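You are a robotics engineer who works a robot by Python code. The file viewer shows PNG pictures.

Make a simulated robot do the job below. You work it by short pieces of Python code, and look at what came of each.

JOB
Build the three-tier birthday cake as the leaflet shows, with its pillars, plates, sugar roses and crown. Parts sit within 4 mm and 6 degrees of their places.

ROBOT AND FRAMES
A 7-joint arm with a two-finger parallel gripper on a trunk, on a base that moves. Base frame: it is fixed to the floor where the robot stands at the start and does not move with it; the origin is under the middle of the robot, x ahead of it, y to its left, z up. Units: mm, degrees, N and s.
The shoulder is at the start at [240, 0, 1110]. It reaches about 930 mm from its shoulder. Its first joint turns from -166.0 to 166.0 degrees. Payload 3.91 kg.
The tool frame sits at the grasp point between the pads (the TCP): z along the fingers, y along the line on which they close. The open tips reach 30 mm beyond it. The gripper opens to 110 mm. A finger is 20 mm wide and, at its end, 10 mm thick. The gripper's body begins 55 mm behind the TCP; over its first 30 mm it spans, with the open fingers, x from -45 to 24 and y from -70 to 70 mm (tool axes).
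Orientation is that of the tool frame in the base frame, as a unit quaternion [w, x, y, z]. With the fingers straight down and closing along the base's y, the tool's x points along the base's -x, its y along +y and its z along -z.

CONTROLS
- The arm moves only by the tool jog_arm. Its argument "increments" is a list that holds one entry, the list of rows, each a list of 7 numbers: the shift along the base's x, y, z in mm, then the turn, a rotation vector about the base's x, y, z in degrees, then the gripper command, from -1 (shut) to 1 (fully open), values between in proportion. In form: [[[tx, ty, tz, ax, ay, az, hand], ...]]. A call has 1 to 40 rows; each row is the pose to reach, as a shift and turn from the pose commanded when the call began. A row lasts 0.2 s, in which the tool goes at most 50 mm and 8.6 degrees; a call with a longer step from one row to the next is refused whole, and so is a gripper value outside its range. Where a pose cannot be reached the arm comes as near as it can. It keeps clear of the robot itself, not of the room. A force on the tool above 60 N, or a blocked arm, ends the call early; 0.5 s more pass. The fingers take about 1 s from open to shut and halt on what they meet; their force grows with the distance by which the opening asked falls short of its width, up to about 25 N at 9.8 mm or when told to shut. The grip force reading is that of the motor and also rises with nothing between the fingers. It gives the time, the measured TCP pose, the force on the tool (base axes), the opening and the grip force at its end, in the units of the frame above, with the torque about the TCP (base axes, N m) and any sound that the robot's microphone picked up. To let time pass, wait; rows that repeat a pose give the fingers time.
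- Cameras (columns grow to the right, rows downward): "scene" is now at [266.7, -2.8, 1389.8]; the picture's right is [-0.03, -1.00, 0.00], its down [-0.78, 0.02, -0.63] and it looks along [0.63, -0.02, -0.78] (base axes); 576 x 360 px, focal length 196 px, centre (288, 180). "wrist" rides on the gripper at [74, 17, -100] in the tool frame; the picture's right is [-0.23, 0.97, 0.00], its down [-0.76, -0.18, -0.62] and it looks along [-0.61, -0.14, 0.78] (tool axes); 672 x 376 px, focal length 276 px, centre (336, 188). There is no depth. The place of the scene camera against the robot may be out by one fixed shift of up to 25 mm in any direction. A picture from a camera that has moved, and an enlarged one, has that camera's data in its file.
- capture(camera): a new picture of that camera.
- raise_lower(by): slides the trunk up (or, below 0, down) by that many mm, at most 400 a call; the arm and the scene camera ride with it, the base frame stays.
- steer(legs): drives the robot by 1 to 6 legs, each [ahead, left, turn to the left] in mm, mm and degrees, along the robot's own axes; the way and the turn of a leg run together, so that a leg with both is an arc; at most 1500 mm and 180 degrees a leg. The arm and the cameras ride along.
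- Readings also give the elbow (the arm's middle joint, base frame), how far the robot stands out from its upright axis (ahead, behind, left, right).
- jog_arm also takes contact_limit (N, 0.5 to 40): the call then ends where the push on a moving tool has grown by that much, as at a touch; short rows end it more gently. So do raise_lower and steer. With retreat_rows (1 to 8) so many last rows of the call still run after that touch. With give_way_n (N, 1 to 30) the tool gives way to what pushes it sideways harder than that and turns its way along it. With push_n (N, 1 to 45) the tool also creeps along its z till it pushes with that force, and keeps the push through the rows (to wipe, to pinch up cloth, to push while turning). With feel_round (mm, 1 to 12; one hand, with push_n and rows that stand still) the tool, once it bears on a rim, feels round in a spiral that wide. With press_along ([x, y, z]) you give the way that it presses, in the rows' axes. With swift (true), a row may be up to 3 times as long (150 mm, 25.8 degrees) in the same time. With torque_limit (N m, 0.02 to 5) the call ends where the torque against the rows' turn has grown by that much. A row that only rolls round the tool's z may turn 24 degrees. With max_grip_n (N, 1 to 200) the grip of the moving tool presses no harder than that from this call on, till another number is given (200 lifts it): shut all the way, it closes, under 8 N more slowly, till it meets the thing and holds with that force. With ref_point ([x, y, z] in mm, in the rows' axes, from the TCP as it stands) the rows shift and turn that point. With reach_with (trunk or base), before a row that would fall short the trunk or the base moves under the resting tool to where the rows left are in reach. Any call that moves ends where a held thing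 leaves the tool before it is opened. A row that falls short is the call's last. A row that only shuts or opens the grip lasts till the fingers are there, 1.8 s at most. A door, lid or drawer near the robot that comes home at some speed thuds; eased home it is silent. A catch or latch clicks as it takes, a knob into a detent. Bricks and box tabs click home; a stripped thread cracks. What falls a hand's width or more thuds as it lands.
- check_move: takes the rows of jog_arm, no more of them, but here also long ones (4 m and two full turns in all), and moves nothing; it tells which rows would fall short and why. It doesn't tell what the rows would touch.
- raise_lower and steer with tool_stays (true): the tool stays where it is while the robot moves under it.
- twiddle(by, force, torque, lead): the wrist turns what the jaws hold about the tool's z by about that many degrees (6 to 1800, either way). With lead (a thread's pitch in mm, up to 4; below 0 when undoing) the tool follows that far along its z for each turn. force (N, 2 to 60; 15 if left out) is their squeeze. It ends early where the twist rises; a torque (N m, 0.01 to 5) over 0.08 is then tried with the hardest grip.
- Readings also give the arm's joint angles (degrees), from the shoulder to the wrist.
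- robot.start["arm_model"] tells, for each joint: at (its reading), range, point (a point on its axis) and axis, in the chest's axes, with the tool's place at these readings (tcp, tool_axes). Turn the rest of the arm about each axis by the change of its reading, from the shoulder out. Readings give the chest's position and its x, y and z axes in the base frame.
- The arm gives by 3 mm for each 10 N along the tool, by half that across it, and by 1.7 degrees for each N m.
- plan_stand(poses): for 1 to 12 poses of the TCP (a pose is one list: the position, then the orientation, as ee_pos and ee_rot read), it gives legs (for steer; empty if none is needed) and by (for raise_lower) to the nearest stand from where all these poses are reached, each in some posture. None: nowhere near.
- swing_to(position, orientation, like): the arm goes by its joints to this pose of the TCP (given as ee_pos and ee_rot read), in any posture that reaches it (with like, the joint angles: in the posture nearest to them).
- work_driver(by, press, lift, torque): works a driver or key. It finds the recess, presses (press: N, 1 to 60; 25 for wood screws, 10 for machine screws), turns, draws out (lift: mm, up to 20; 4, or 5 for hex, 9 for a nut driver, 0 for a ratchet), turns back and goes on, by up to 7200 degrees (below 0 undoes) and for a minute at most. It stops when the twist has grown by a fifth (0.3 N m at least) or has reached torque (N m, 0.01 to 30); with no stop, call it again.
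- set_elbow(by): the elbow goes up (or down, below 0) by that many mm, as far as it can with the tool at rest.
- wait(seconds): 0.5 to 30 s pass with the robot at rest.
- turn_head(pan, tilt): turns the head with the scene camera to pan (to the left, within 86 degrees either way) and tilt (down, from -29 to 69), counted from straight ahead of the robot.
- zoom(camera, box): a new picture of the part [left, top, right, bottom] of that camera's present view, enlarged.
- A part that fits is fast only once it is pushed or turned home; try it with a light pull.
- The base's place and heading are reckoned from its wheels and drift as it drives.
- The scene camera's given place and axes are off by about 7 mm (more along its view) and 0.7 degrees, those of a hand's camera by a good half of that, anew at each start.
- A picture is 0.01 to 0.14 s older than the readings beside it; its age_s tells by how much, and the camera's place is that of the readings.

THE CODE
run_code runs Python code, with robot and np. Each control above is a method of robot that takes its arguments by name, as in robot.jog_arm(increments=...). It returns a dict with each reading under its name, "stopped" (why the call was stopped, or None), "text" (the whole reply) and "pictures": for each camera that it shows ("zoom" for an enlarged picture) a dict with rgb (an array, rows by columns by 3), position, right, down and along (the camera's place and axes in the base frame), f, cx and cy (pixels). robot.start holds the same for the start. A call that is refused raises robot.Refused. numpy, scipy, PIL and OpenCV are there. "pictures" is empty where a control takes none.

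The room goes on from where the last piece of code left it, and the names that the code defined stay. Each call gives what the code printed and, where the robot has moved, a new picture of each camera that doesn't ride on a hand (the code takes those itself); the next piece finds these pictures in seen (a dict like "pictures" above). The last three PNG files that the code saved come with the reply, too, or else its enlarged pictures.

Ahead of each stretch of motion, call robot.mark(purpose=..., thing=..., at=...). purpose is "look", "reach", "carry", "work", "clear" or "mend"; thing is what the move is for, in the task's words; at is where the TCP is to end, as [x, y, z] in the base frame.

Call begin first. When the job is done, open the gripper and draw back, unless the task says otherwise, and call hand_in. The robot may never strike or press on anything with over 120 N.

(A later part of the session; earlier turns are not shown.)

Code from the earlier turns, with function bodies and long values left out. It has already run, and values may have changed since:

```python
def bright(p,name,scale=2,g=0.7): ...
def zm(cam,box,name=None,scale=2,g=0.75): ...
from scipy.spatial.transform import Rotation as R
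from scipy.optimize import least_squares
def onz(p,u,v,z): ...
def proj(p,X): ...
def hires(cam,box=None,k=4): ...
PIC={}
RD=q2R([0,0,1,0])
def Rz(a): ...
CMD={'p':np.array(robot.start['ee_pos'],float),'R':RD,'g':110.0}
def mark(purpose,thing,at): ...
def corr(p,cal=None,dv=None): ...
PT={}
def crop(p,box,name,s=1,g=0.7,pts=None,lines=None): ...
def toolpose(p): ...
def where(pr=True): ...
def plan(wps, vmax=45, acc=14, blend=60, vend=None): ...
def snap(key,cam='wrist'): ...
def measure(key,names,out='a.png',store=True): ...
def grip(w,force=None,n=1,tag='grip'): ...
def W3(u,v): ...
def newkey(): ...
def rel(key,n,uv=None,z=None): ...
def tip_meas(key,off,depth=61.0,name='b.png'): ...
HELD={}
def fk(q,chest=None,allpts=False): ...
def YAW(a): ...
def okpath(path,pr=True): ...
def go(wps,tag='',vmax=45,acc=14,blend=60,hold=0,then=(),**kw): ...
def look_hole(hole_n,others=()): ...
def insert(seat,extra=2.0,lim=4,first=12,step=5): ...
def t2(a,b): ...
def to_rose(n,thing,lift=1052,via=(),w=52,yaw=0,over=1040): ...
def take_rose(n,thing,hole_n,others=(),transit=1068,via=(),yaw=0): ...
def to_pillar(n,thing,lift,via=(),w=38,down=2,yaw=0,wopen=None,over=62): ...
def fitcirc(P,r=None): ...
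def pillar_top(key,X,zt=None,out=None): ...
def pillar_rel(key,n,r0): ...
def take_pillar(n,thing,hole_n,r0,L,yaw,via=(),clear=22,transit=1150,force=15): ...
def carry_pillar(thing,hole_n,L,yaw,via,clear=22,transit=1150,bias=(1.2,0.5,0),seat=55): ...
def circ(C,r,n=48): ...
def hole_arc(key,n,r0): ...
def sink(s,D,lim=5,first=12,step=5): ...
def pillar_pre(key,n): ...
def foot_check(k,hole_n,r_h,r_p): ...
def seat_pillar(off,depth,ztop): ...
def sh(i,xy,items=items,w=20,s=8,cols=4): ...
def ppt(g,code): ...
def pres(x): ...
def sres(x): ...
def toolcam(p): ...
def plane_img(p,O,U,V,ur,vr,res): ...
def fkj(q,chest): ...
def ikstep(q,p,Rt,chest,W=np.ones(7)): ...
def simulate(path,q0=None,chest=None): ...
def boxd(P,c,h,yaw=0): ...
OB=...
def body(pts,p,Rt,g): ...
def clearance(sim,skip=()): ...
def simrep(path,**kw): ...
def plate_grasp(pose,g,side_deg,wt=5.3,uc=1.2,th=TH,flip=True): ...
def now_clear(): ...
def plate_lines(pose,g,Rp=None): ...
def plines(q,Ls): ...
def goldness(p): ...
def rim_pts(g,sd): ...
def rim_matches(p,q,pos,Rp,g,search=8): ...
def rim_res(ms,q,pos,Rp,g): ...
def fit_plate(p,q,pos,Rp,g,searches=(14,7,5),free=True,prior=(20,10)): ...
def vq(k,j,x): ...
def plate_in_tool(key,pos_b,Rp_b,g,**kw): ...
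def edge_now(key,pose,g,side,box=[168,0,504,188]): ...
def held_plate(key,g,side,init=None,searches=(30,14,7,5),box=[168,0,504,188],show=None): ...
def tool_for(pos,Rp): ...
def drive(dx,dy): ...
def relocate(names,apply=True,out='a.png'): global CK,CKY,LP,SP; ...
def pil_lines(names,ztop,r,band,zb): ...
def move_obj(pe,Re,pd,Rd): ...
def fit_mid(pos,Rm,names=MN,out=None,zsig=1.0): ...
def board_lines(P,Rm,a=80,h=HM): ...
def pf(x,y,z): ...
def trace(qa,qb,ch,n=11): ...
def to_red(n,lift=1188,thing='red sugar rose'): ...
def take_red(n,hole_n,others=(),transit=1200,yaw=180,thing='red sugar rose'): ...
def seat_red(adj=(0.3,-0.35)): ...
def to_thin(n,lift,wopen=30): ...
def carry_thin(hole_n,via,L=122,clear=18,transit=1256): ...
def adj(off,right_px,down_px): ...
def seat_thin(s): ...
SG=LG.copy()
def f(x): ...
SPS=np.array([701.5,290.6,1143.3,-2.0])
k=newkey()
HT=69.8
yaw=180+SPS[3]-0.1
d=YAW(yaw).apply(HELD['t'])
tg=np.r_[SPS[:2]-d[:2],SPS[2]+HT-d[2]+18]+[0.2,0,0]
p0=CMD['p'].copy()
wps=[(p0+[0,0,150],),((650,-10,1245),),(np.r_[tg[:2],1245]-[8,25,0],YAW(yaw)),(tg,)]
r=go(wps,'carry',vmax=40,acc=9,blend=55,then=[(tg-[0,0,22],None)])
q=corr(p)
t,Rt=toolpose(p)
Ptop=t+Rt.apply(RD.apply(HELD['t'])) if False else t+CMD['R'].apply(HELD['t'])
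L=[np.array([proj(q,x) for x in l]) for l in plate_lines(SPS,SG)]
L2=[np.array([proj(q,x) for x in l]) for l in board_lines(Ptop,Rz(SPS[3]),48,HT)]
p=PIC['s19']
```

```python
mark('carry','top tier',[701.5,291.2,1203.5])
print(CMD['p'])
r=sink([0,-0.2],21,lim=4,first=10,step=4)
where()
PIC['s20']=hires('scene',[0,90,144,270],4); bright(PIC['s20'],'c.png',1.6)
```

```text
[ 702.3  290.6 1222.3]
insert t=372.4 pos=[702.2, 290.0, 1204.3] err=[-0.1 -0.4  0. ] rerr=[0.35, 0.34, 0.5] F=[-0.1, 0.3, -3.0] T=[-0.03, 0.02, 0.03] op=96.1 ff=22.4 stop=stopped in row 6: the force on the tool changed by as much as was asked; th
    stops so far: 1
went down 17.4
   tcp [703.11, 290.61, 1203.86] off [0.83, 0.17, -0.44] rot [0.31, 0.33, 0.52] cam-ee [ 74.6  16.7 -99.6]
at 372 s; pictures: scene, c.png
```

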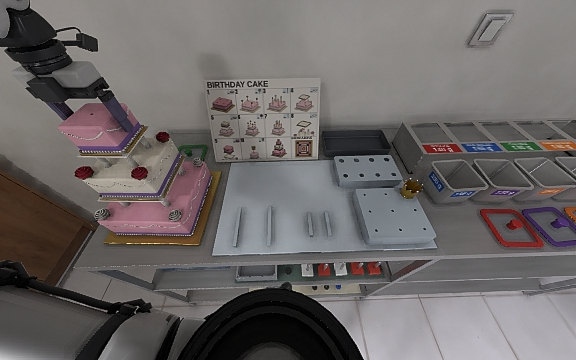

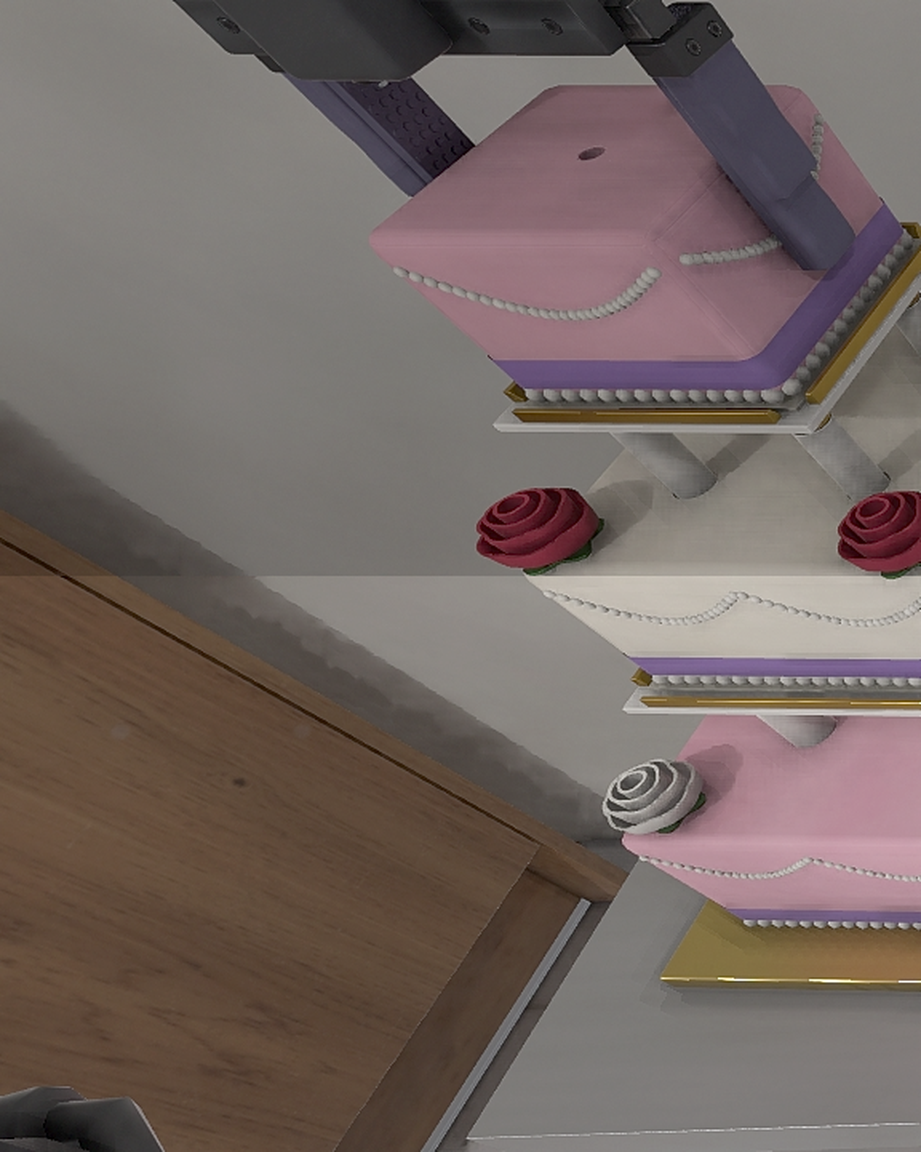

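```python
PIC['e11']=hires('wrist',[168,0,504,188],4); p=PIC['e11']; bright(p,'a.png',1)
pc=snap('s21','scene'); qc=corr(pc)
uv=proj(qc,[690.5,-504.5,935]); print(uv)
z=zm('scene',[uv[0]-32,uv[1]-20,uv[0]+32,uv[1]+20],'b.png',2); z['cam']='scene'; PIC['cz1']=z
z=zm('scene',[200,75,328,165],'c.png',2)
```

```text
[410.1 189.4]
at 372 s; pictures: a.png, b.png, c.png
```

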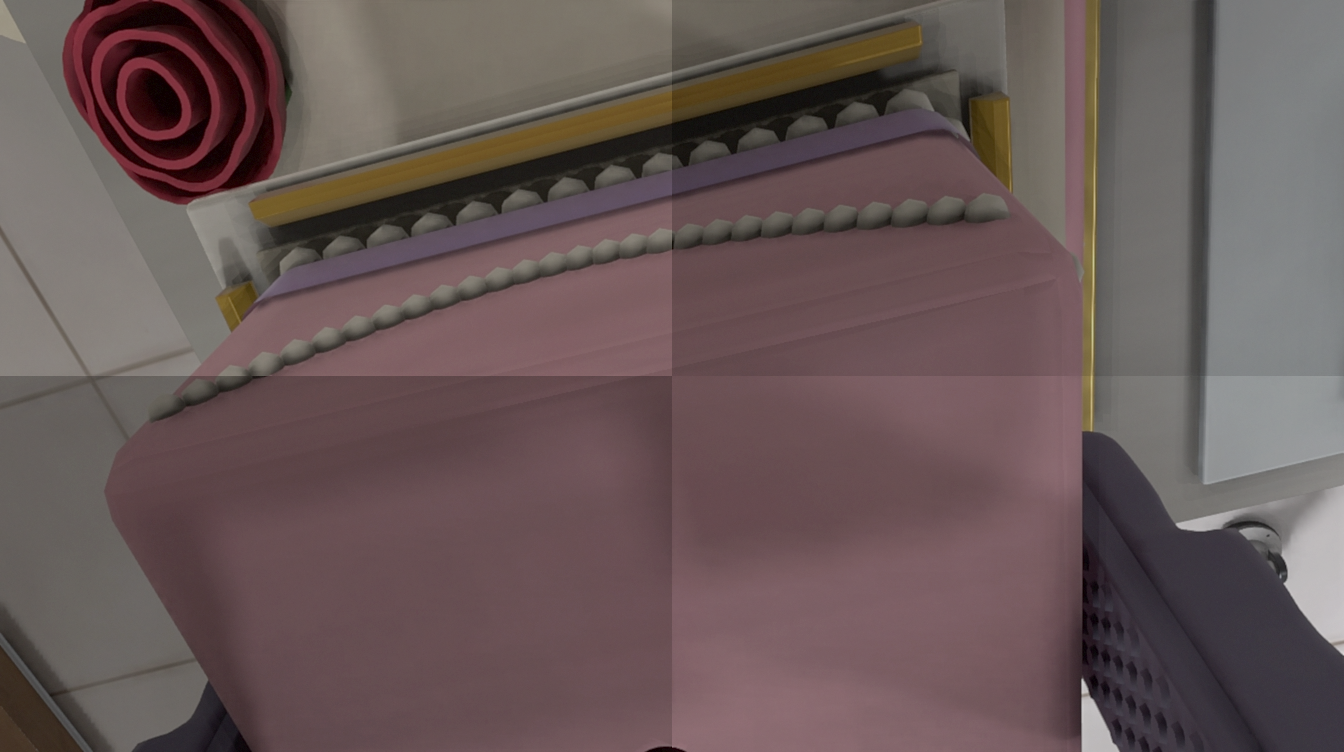

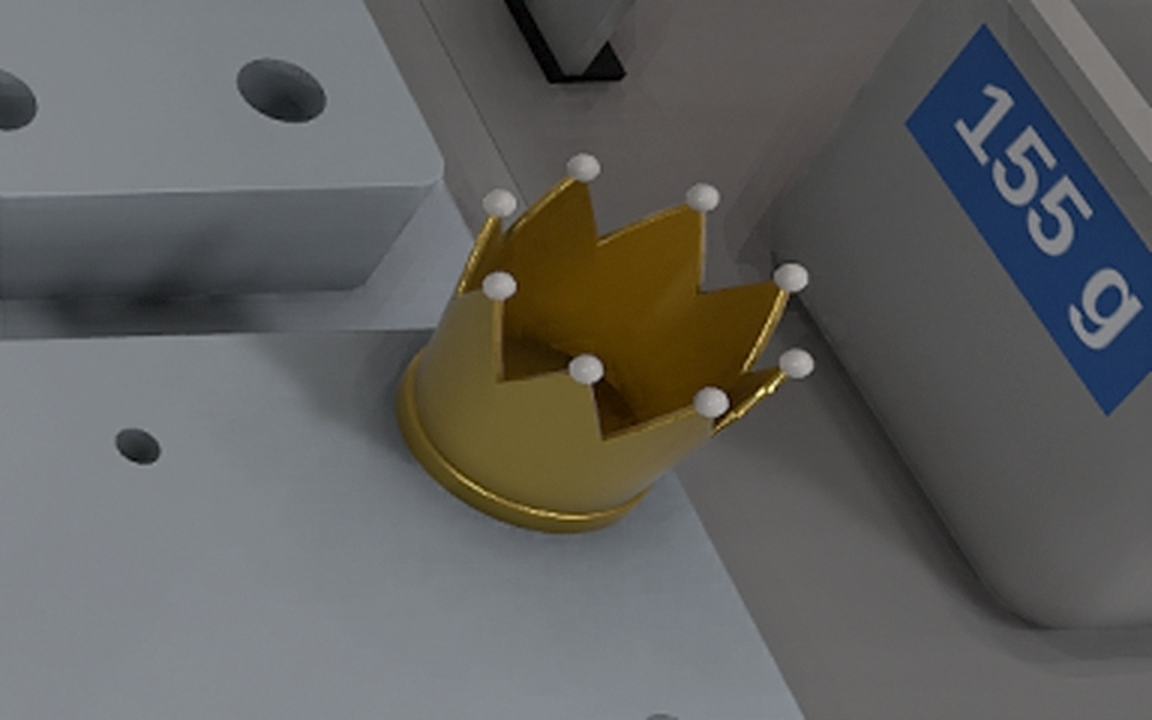

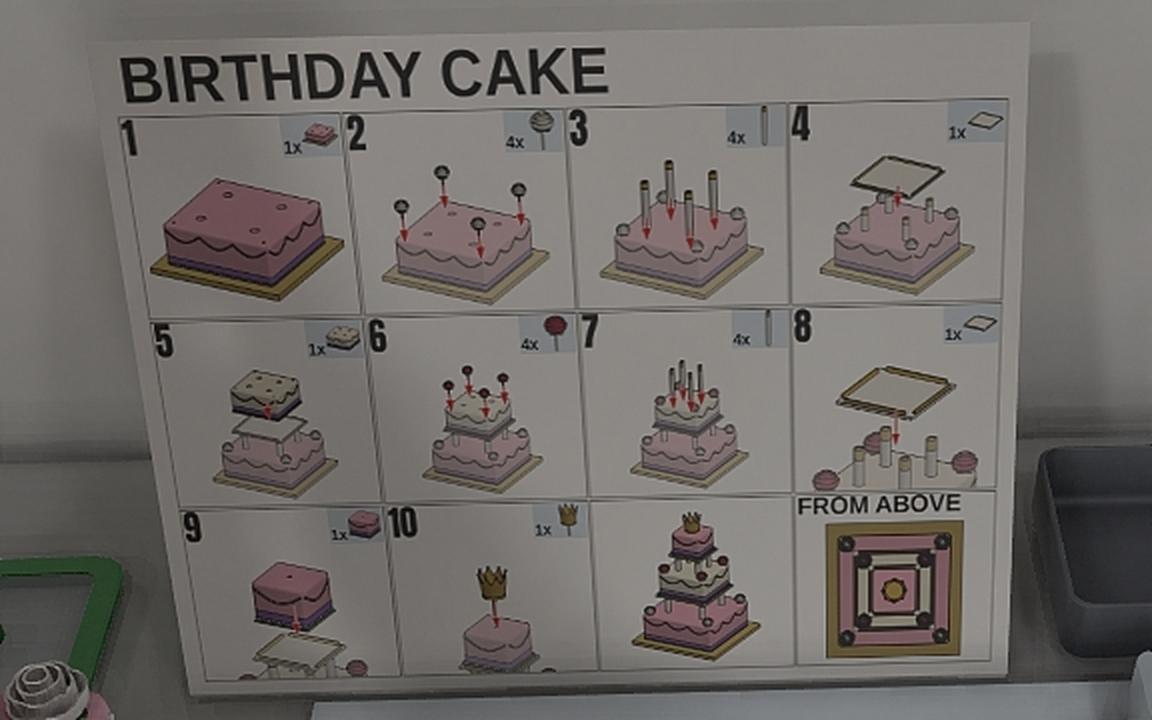

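```python
p=PIC['e11']; q=corr(p); t,Rt=toolpose(p)
pos,Rp=fit_plate(p,q,SPS[:3],Rz(SPS[3]),SG,searches=(16,9,6),prior=(3,0.5)); print(pos,np.degrees(Rp.as_rotvec()))
# board far corners (top face of the board)
for uv in [(958,70),(255,250)]:
    X=onz(q,*uv,pos[2]+2); print(X, Rp.inv().apply(X-pos))
L=[np.array([proj(q,x) for x in l]) for l in plate_lines(np.r_[pos,0],SG,Rp)]
crop(p,(150,0,1100,400),'a.png',1.4,lines=L)
z=PIC['cz1']; qz=corr(z)
pe=np.array([(583,167),(703,197),(791,277),(796,363),(711,403),(586,369),(499,285),(499,203)])/2.0
for zz in (955,957,959,961):
    X=np.array([onz(qz,u,v,zz) for u,v in pe]); c=X.mean(0); d=X-c
    print(zz,c,np.round(np.hypot(d[:,0],d[:,1]),1),np.round((np.degrees(np.arctan2(d[:,1],d[:,0]))+22.5)%45-22.5,1))
print({k:np.round(v,1).tolist() for k,v in PT.items()})
```

```text
fit n 115 {'F': 98, 'N': 0, 'L': 5, 'R': 12} med 0.24 sd [0.02, 0.05, 0.32, 0.43, 0.34, 0.07]
[ 702.4  291.4 1143.6] [ 3.5  0.2 -2.4]
[ 749.1  241.7 1145.6] [ 48.7 -47.5   5.1]
[ 752.4  336.3 1145.6] [48.1 47.  -0.7]
955 [ 692.7 -507.9  955. ] [25.5 25.6 25.4 25.4 25.7 25.4 25.4 25.5] [0.7 0.5 0.8 0.6 0.6 0.7 0.3 0.9]
957 [ 691.3 -506.2  957. ] [25.4 25.5 25.3 25.3 25.6 25.3 25.3 25.4] [0.7 0.5 0.8 0.6 0.6 0.7 0.3 0.9]
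959 [ 689.8 -504.6  959. ] [25.3 25.3 25.2 25.2 25.5 25.2 25.2 25.3] [0.7 0.5 0.8 0.6 0.6 0.7 0.3 0.9]
961 [ 688.3 -503.   961. ] [25.2 25.2 25.1 25.1 25.4 25.1 25.1 25.2] [0.7 0.5 0.8 0.6 0.6 0.7 0.3 0.9]
{'BP_FL': [763.5, 348.7, 955.7], 'BP_FR': [758.4, 228.9, 955.7], 'BP_NL': [643.7, 353.8, 955.7], 'BP_NR': [638.9, 233.8, 955.7], 'B_FL': [805.9, 387.8, 955.7], 'B_FR': [798.8, 186.4, 955.7], 'B_NL': [604.7, 396.4, 955.7], 'B_NR': [596.6, 194.5, 955.7], 'LpNL': [680.6, -131.1, 880.9], 'LpNR': [698.6, -304.3, 881.0], 'MP_FL': [737.4, 324.6, 1090.0], 'MP_FR': [735.0, 256.7, 1090.0], 'MP_NL': [669.5, 327.0, 1090.0], 'MP_NR': [667.1, 259.1, 1090.0], 'M_FL': [769.6, 354.4, 1090.0], 'M_FR': [764.9, 224.5, 1090.0], 'M_NL': [639.8, 359.1, 1090.0], 'M_NR': [635.1, 229.3, 1090.0], 'MbNL': [525.6, 72.4, 882.3], 'MbNR': [526.9, -87.3, 882.3], 'SpFL': [861.2, 65.8, 881.9], 'SpFR': [848.6, -42.8, 881.9], 'T': [608.1, -211.5, 951.1], 'TbNL': [559.9, -164.0, 882.3], 'TbNR': [560.7, -259.8, 882.4], 'matNR': [527.3, -551.0, 866.7], 'rFL': [689.1, -365.3, 935.5], 'rFM': [689.1, -435.2, 935.5], 'rML': [626.7, -366.3, 935.5], 'rMR': [628.1, -506.1, 935.5], 'rNL': [564.5, -366.6, 935.5], 'rNM': [566.2, -436.6, 935.4], 'rNR': [566.7, -507.0, 935.5], 'PM1': [777.9, -324.8, 989.5], 'PM2': [778.5, -383.3, 989.5], 'PM3': [779.1, -441.7, 989.5], 'PM4': [780.9, -499.4, 989.5], 'PB1': [854.9, -324.4, 1006.4], 'PB2': [855.5, -382.1, 1006.6], 'PB3': [856.1, -440.3, 1006.6], 'PB4': [856.7, -498.3, 1006.6], 'rMM': [627.2, -436.2, 935.4], 'rW_NR': [596.6, 194.5, 979.4], 'rW_NL': [604.7, 396.4, 979.4], 'rW_FR': [798.8, 186.4, 979.4], 'rW_FL': [805.9, 387.8, 979.4]}
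at 372 s; pictures: a.png
```

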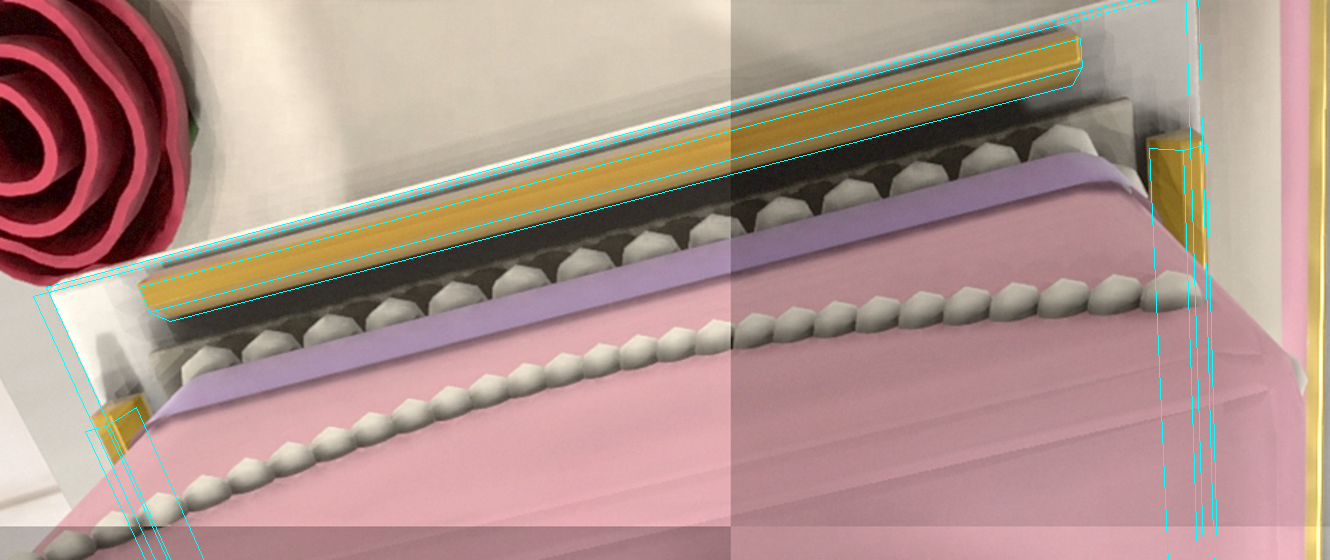

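```python
OB['top']=((702.0,291.0,1178),(48,48,36),-2.2)
OB.pop('thin',None)
OB['roses']=((626,-437,885),(88,96,28),0)
OB['block2']=((817,-412,890),(65,110,30),0)
OB['bin']=((700,-760,900),(200,160,55),0)
CRW=np.array([690.2,-504.6,959.0])
p0=CMD['p'].copy()
wps=[(np.r_[p0[:2],1278],CMD['R'],110),(np.array([700,90,1275]),YAW(179),90),(np.array([CRW[0],CRW[1]+10,1130]),YAW(180.6),76),(np.array([CRW[0],CRW[1],1012]),YAW(180.6),76)]
g0=CMD['g']; CMD['g']=110
path=plan(wps,45,14,30)
CMD['g']=g0
for c in path: print(np.round(c[0],0),round(c[2]))
sim=simrep(path+[(np.r_[CRW[:2],z],YAW(180.6),76) for z in (990,970,948)])
print(okpath(path+[(np.r_[CRW[:2],z],YAW(180.6),76) for z in (990,970,948)]))
```

```text
[ 702.  290. 1215.] 110
[ 702.  290. 1238.] 110
[ 702.  284. 1269.] 110
[ 702.  249. 1277.] 90
[ 701.  205. 1277.] 90
[ 701.  161. 1276.] 90
[ 700.  117. 1275.] 90
[ 700.   73. 1271.] 76
[ 699.   30. 1260.] 76
[ 698.  -12. 1250.] 76
[ 698.  -55. 1239.] 76
[ 697.  -98. 1228.] 76
[ 696. -141. 1218.] 76
[ 695. -183. 1207.] 76
[ 695. -226. 1197.] 76
[ 694. -269. 1186.] 76
[ 693. -312. 1175.] 76
[ 693. -354. 1165.] 76
[ 692. -397. 1154.] 76
[ 691. -440. 1144.] 76
[ 690. -480. 1131.] 76
[ 690. -497. 1099.] 76
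[ 690. -500. 1063.] 76
[ 690. -502. 1037.] 76
[ 690. -504. 1020.] 76
[ 690. -505. 1012.] 76
rows 29 max err 0.0 q end [  4.7 106.7 109.5  88.1  71.8  72.  -87.7] 
  min [-82.9 106.7  65.8  66.5  52.3  72.  -87.7] max [  4.7 124.  109.5 108.1  75.  114.4   8.4] elbow [ 639.  -161.1 1254.1]
   [((54.1, 28), ('body', 'bin')), ((55.7, 0), ('body', 'top')), ((77.9, 0), ('wrist', 'top')), ((90.0, 28), ('body', 'roses')), ((91.1, 28), ('body', 'block2')), ((92.0, 0), ('cam', 'top'))]
True
at 372 s; pictures: scene
```

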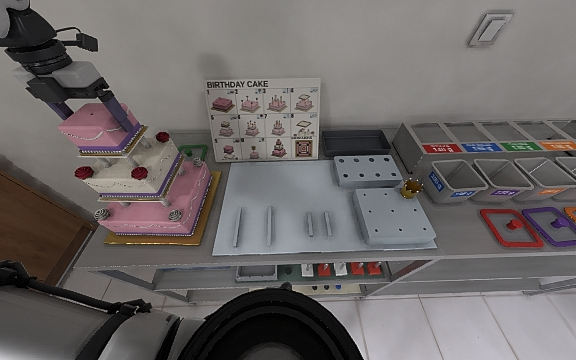

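```python
p0=CMD['p'].copy()
mark('clear','top tier',[p0[0],p0[1],1280])
r=grip(110,n=1,tag='open')
print(r['opening'])
if r['opening']>105:
    r=go([(np.r_[p0[:2],1280],CMD['R'],110)],'lift',vmax=30,acc=10)
    where()
    PT['T']=np.array([702.0,291.0,1213.2])
    k=newkey(); snap(k); print(k); KT=k
    measure(k,['T'],'a.png'); e=rel(k,'T'); print(e, toolpose(PIC[k])[0]+e)
    PIC['e12']=hires('wrist',[168,0,504,188],4); bright(PIC['e12'],'b.png',1)
    PIC['s22']=hires('scene',[40,90,184,270],4); bright(PIC['s22'],'c.png',1.6)
```

```text
open t=373.2 pos=[702.2, 290.0, 1204.3] err=[-0.1 -0.4  0. ] rerr=[0.35, 0.34, 0.5] F=[0.2, -0.7, 0.4] T=[-0.01, -0.01, 0.01] op=109.8 ff=0.1 stop=None
    mean force: [0.19, 0.03, -0.86] | stops so far: 1
109.8
lift t=374.8 pos=[701.4, 290.0, 1279.8] err=[-0.9 -0.4 -0.2] rerr=[0.35, 0.34, 0.38] F=[0.5, 0.2, 0.5] T=[0.0, 0.03, -0.03] op=109.8 ff=0.1 stop=None
    stops so far: 1
    q [-78.9, 114.8, 73.3, 64.1, 73.5, 115.0, 9.6]
   tcp [701.47, 289.43, 1280.11] off [-0.81, -1.0, 0.11] rot [0.33, 0.21, 0.38] cam-ee [  73.8   17.9 -100.4]
w54
[ -0.4   1.  -66.8] [ 701.1  290.5 1213.4]
at 375 s; pictures: scene, a.png, b.png, c.png
```

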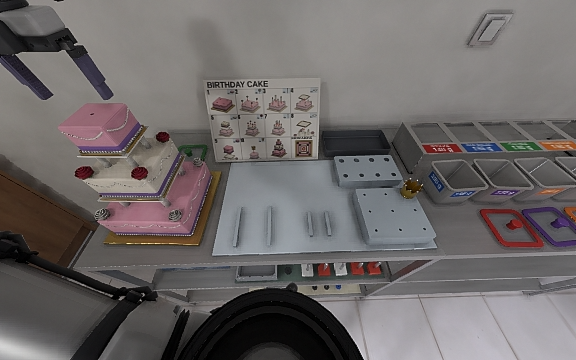

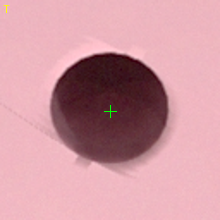

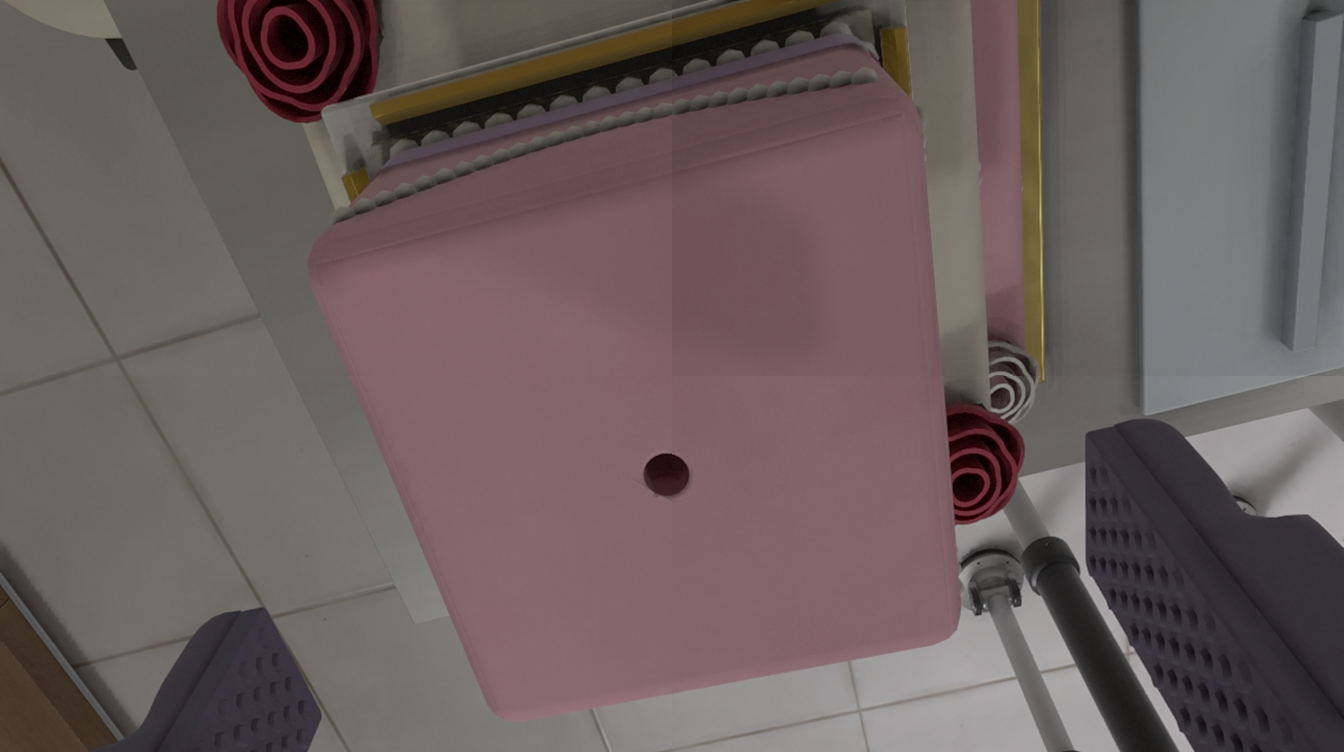

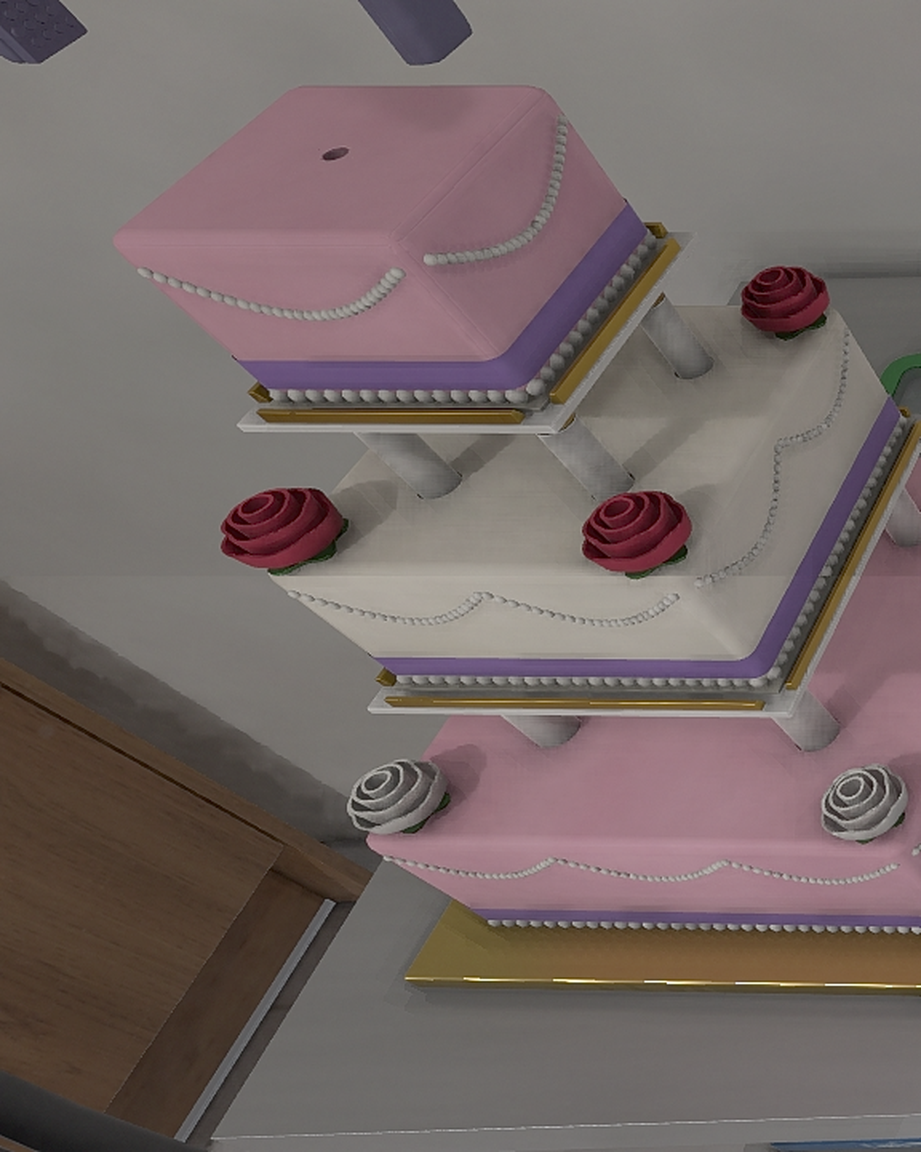

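```python
PT['T']=np.array([701.1,290.5,1213.3])
mark('reach','crown',[CRW[0],CRW[1],948])
wps=[(np.array([700,100,1278]),YAW(178.8),76),(np.array([CRW[0],CRW[1]+10,1120]),YAW(180.6),76),(np.array([CRW[0],CRW[1],1008]),YAW(180.6),76)]
r=go(wps,'to crown',vmax=45,acc=14,blend=70,then=[(np.r_[CRW[:2],948],None)])
where()
PIC['e13']=hires('wrist',[252,47,420,141],4); bright(PIC['e13'],'a.png',2)
k=newkey(); snap(k); bright(PIC[k],'b.png',1.5)
```

```text
to crown t=380.0 pos=[690.5, -504.8, 1009.1] err=[ 0.3 -0.2  1.1] rerr=[0.46, 0.12, -0.14] F=[0.4, -0.3, -0.5] T=[0.01, -0.02, 0.01] op=76.5 ff=0.1 stop=None
    stops so far: 1
    q [2.6, 102.4, 96.0, 87.3, 77.1, 85.1, -88.8]
   tcp [688.82, -505.24, 1008.18] off [-1.38, -0.64, 0.18] rot [0.39, 0.18, -0.09] cam-ee [ 72.   17.8 -99.1]
at 380 s; pictures: scene, a.png, b.png
```

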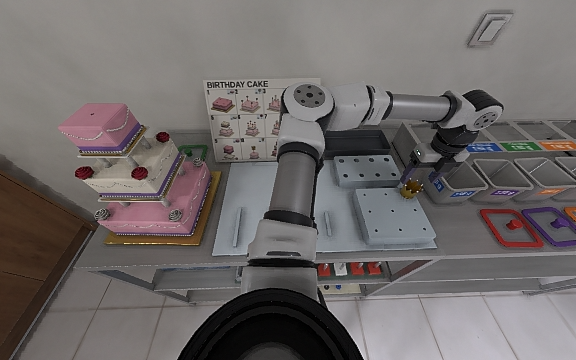

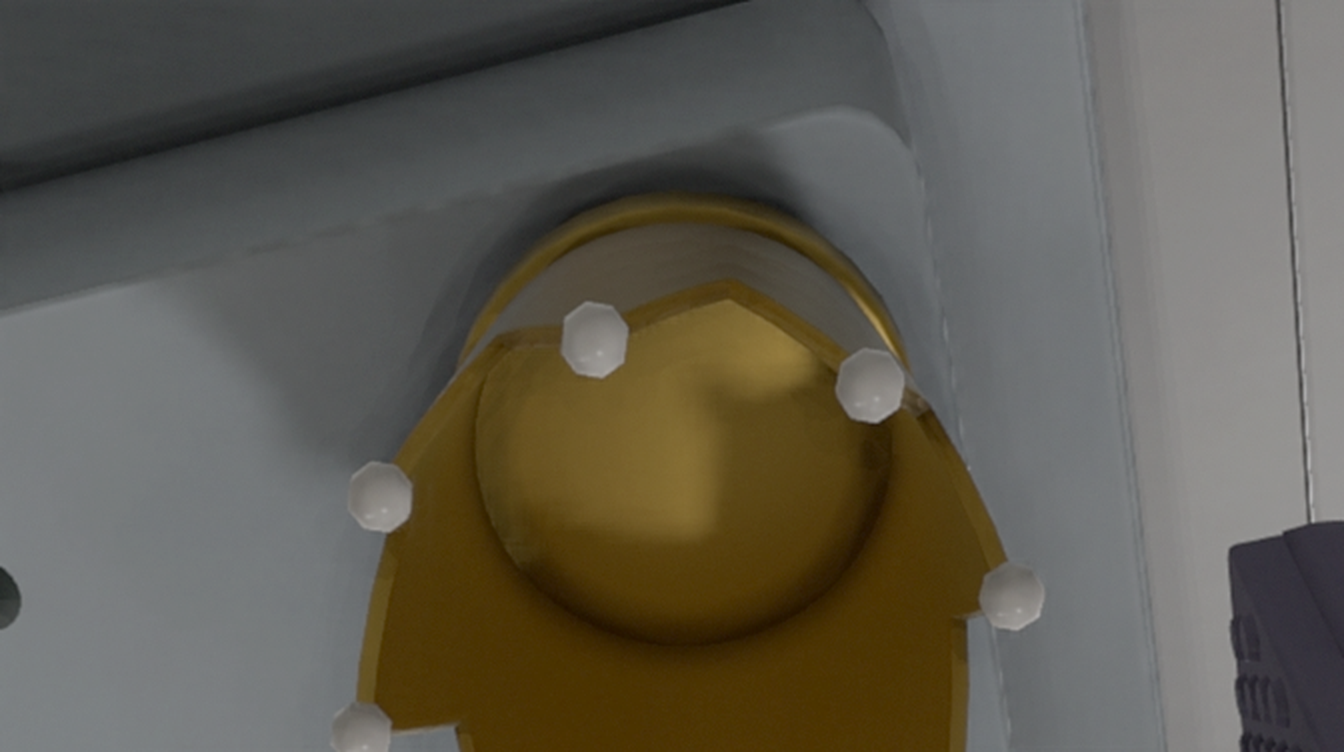

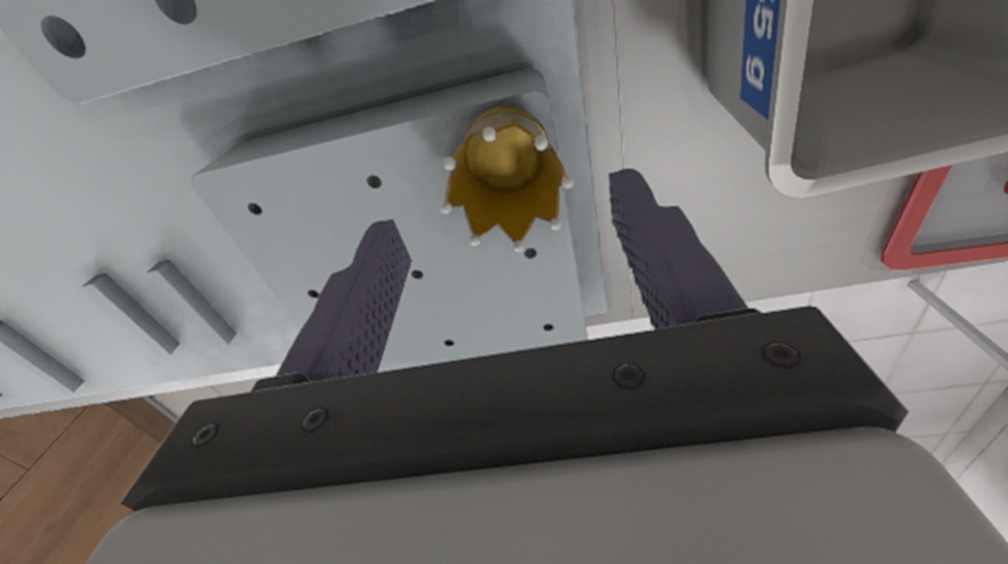

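```python
import cv2
from scipy import ndimage as ndi
def pearls(P,Rm,rad=25.25):
    a=np.radians(np.arange(8)*45.0); return P+Rm.apply(np.c_[rad*np.cos(a),rad*np.sin(a),0*a])
def pearl_fit_px(p,uv,rpx):
    # circle fit on the outline: edge strength along rays
    img=p['rgb'].astype(float); best=np.array(uv,float); rr=rpx
    th=np.linspace(0,2*np.pi,48,endpoint=False)
    for it in range(3):
        w=(0.7,0.35,0.25)[it]*rpx; rs=np.arange(rr-w,rr+w,0.25)
        X=best[0]+np.outer(np.cos(th),rs); Y=best[1]+np.outer(np.sin(th),rs)
        V=np.stack([ndi.map_coordinates(ndi.gaussian_filter(img[...,c],0.8),[Y-0.5,X-0.5],order=1,mode='nearest') for c in range(3)],-1)
        G=np.linalg.norm(np.gradient(V,axis=1),axis=-1); j=G.argmax(1); pts=np.c_[X[np.arange(48),j],Y[np.arange(48),j]]
        s=least_squares(lambda x:np.hypot(pts[:,0]-x[0],pts[:,1]-x[1])-x[2],[*best,rr],loss='cauchy',f_scale=0.6); best=s.x[:2]; rr=s.x[2]
    return best,rr,np.median(np.abs(s.fun))
PIC['e13']=p=hires('wrist',[252,0,420,188],4); q=corr(p); t,Rt=toolpose(p)
Pc=pearls(CRW,Rz(0.6)); U=[]
for X in Pc:
    uv=proj(q,X); rp=2.4*q['f']/((X-q['position'])@q['along']); c,rr,e=pearl_fit_px(p,uv,rp); U.append(c); print(np.round(uv,1),np.round(c,1),round(rr/rp*2.4,2),round(e,2))
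U=np.array(U); crop(p,(100,250,600,720),'a.png',2,pts=U)
for free_rad in (False,):
    s=least_squares(lambda x:(np.array([proj(q,X) for X in pearls(x[:3],R.from_rotvec(np.radians(x[3:6])))])-U).ravel(),np.r_[CRW,0,0,0.6]); print(s.x,np.abs(s.fun).max())
s=least_squares(lambda x:(np.array([proj(q,X) for X in pearls(np.r_[x[:2],959],Rz(x[2]),x[3])])-U).ravel(),np.r_[CRW[:2],0.6,25]); print(s.x,np.abs(s.fun).max())
print('tool',t)
```

```text
[285.3 349.3] [297.2 357.8] 2.43 0.47
[177.6 429.3] [189.8 436.3] 2.43 0.45
[168.9 549.3] [181.3 555. ] 2.33 0.33
[248.1 636.4] [258.7 640.6] 2.32 0.41
[365.8 653. ] [374.5 657.1] 2.35 0.38
[466.9 593.2] [474.9 598.2] 2.37 0.35
[497.6 479.6] [505.9 486.6] 2.37 0.34
[425.2 372.4] [435.1 380.8] 2.42 0.41
[ 688.3 -505.7  957.7   -0.1    0.2    0.6] 0.44759656759322297
[ 688.9 -505.9    0.6   25. ] 0.5654051573734478
tool [ 688.8 -505.2 1008.2]
at 380 s; pictures: a.png
```

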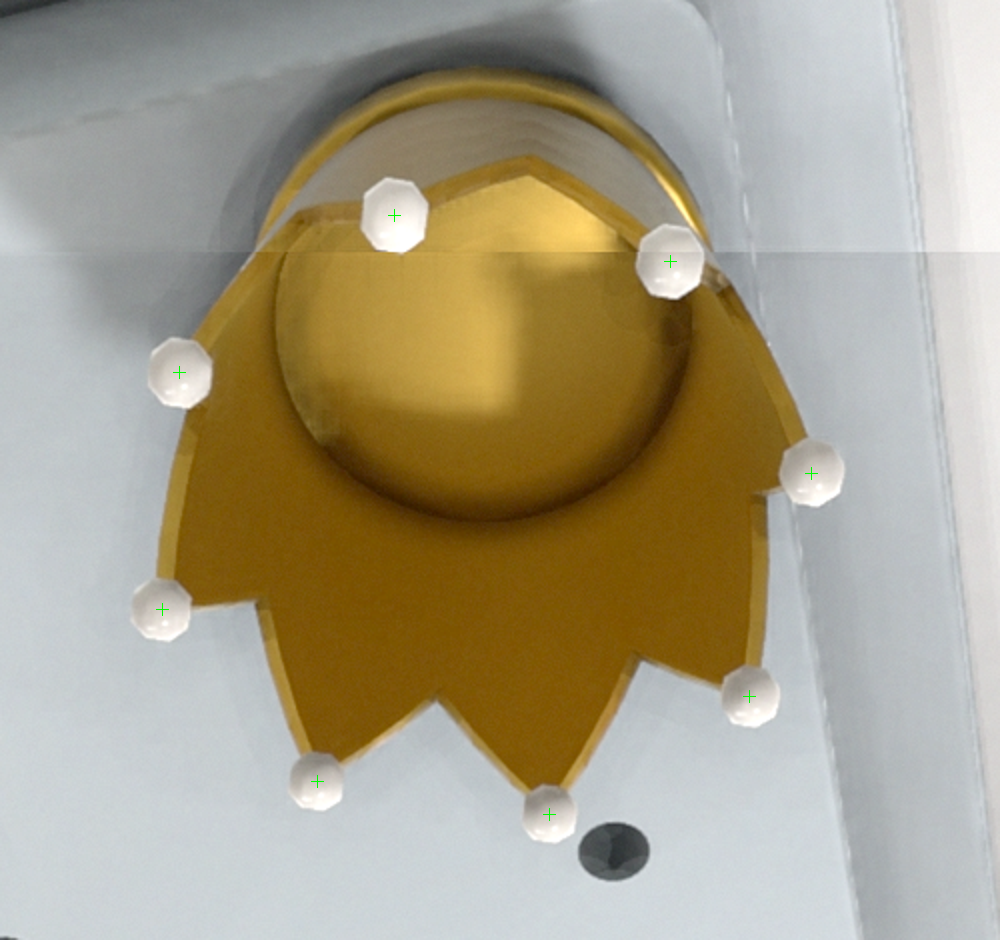

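```python
def crown_fit(key,P0,R0,rad=25.25,free_rad=False,out='a.png',use=range(8)):
    p=PIC[key]; q=corr(p); Pc=pearls(P0,R0,rad); U=[]; idx=[]
    for i,X in enumerate(Pc):
        if i not in use: continue
        uv=proj(q,X); rp=2.38*q['f']/((X-q['position'])@q['along']); c,rr,e=pearl_fit_px(p,uv,rp)
        if e<1.0 and abs(rr/rp-1)<0.15: U.append(c); idx.append(i)
        else: print('skip',i,round(e,2),round(rr/rp,2))
    U=np.array(U)
    s=least_squares(lambda x:(np.array([proj(q,X) for X in pearls(x[:3],R.from_rotvec(np.radians(x[3:6]))*R0,rad)[idx]])-U).ravel(),np.r_[P0,0,0,0],loss='soft_l1')
    Rm=R.from_rotvec(np.radians(s.x[3:6]))*R0
    print('crown',np.round(s.x[:3],2),'rot',np.round(np.degrees(Rm.as_rotvec()),2),'res',round(np.abs(s.fun).max(),2),'n',len(idx))
    if out: 
        lo=U.min(0)-120; hi=U.max(0)+120; crop(p,(*lo,*hi),out,1.2,pts=U)
    return s.x[:3],Rm
CRW=np.array([688.6,-505.8,958.3]); U13=U.copy()
tgt=CMD['p']+np.array([-0.2,-0.6,949-1008.2])
r=go([(tgt,YAW(180.7),76)],'down',vmax=25,acc=9)
t=where()
PIC['e14']=hires('wrist',[252,94,420,282],4)
Pc,Rc=crown_fit('e14',CRW+np.r_[t[:2]-[688.6,-505.8],0]*0,Rz(0.6)); print('vs tool',Pc-t)
```

```text
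down t=381.5 pos=[689.7, -504.9, 947.5] err=[-0.3  0.3 -1.3] rerr=[0.46, 0.12, 0.33] F=[-0.5, -0.7, 0.0] T=[-0.03, -0.02, -0.03] op=76.5 ff=0.1 stop=None
    stops so far: 1
    q [3.1, 98.2, 100.3, 87.9, 81.1, 80.6, -90.2]
   tcp [689.72, -505.13, 949.17] off [-0.28, 0.07, 0.37] rot [0.51, 0.14, 0.36] cam-ee [  73.7   17.6 -101.7]
crown [ 690.  -505.9  958.2] rot [ 0.1 -0.3  0.6] res 1.0 n 8
vs tool [ 0.3 -0.7  9. ]
at 382 s; pictures: scene, a.png
```

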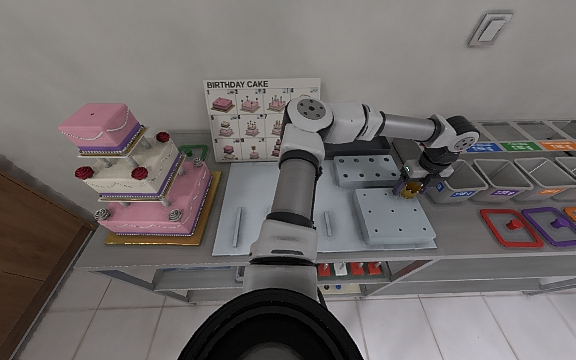

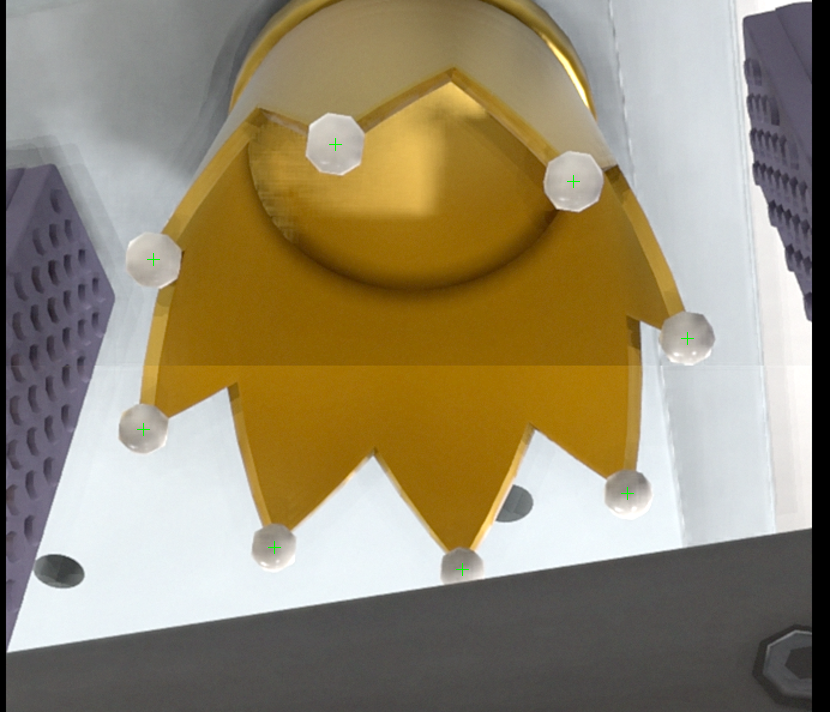

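```python
r=grip(0,force=12,n=1,tag='close')
t=where()
PIC['e15']=hires('wrist',[252,94,420,282],4)
Pc2,Rc2=crown_fit('e15',Pc,Rc); print('vs tool',Pc2-t)
pc=snap('s23','scene'); uv=proj(corr(pc),[690,-505,940]); z=zm('scene',[uv[0]-40,uv[1]-25,uv[0]+40,uv[1]+25],'b.png',2)
```

```text
close t=383.4 pos=[689.7, -504.9, 947.7] err=[-0.3  0.3 -1.1] rerr=[0.34, 0.12, 0.33] F=[0.4, -0.1, 0.0] T=[0.0, 0.03, -0.01] op=51.0 ff=12.2 stop=None
    mean force: [-0.19, 0.12, 0.11] | stops so far: 1
   tcp [689.74, -505.15, 949.35] off [-0.26, 0.05, 0.55] rot [0.5, 0.13, 0.36] cam-ee [  73.8   17.6 -101.7]
crown [ 689.9 -505.2  957.9] rot [ 0.2 -0.2  0.6] res 0.99 n 8
vs tool [ 0.1 -0.1  8.6]
at 383 s; pictures: scene, a.png, b.png
```

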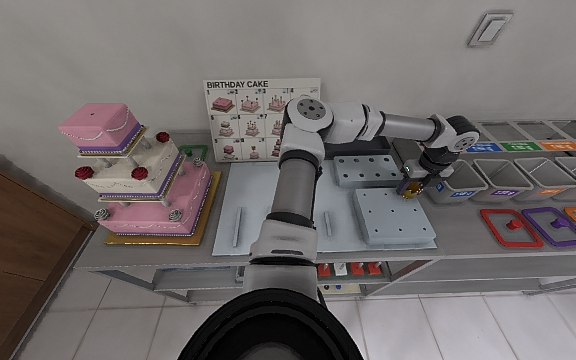

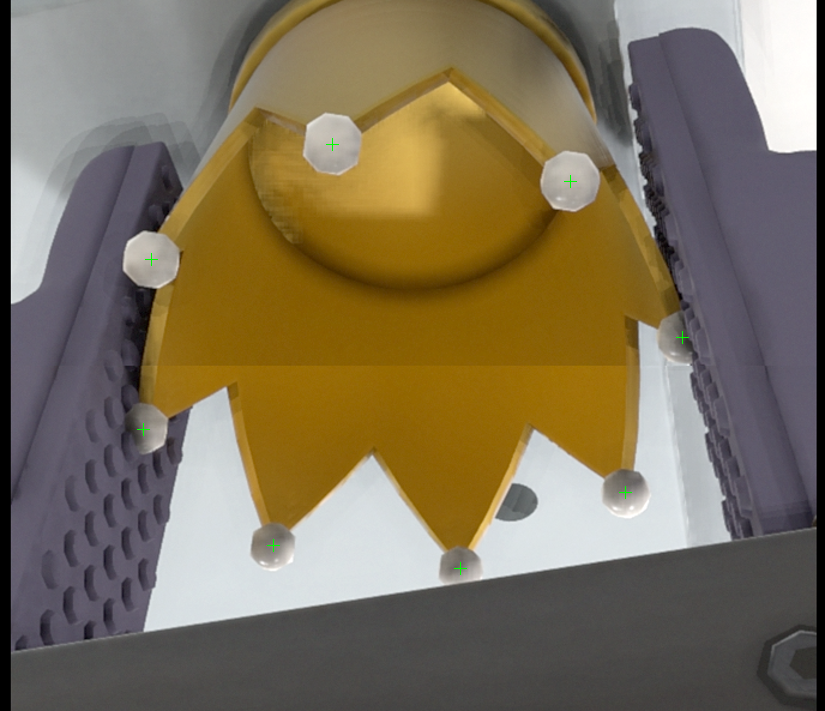

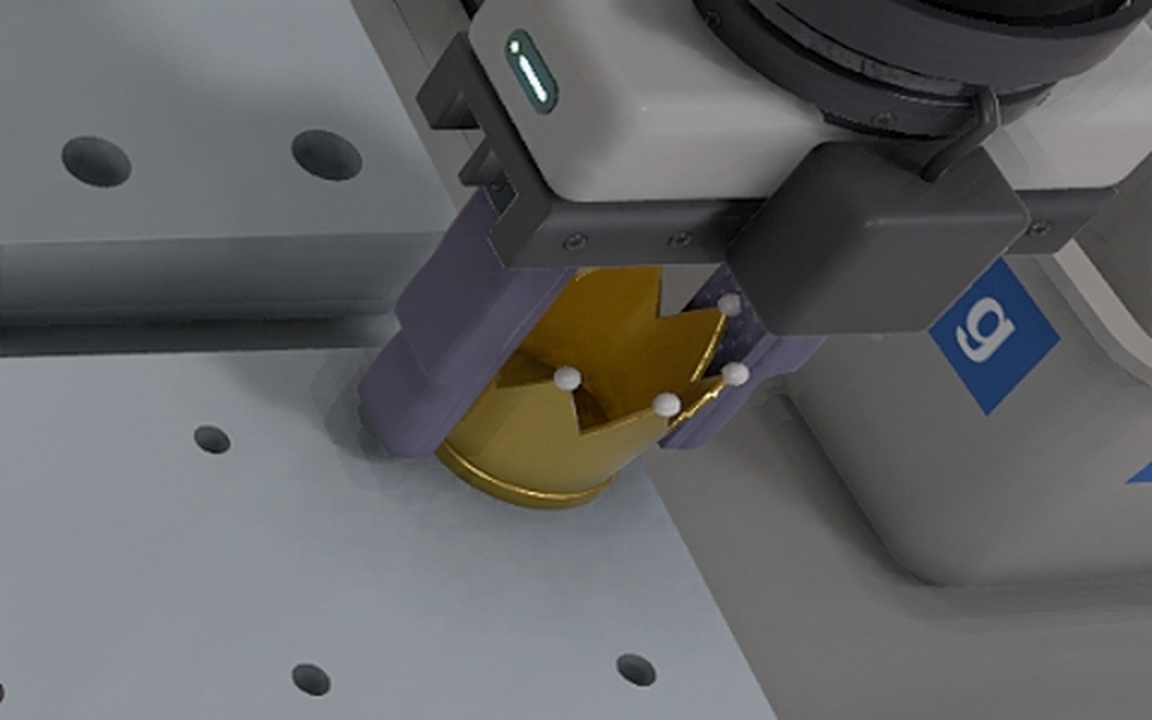

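```python
mark('carry','crown',[701.9,291.3,1251])
p0=CMD['p'].copy()
r=go([(p0+[0,0,85],CMD['R'],0)],'lift',vmax=22,acc=6)
t=where()
PIC['e16']=hires('wrist',[252,94,420,282],4)
Pc3,Rc3=crown_fit('e16',t+(Pc2-np.array([689.74,-505.15,949.35])),Rc2); print('vs tool',Pc3-t)
pc=snap('s24','scene'); uv=proj(corr(pc),t-[0,0,35]); z=zm('scene',[uv[0]-40,uv[1]-25,uv[0]+40,uv[1]+25],'b.png',2); z['cam']='scene'; PIC['cz2']=z
```

```text
lift t=385.3 pos=[690.6, -503.9, 1034.1] err=[0.6 1.3 0.3] rerr=[0.34, 0.12, 0.33] F=[-0.2, -0.3, -0.4] T=[-0.01, -0.02, -0.03] op=51.0 ff=12.0 stop=None
    stops so far: 1
    q [2.6, 104.5, 94.6, 86.7, 75.1, 86.9, -88.9]
   tcp [690.47, -505.11, 1033.9] off [0.47, 0.09, 0.1] rot [0.43, 0.11, 0.39] cam-ee [ 73.6  18.6 -99.9]
crown [ 690.6 -505.2 1042.5] rot [ 0.1 -0.   0.6] res 0.86 n 8
vs tool [ 0.1 -0.1  8.6]
at 385 s; pictures: scene, a.png, b.png
```

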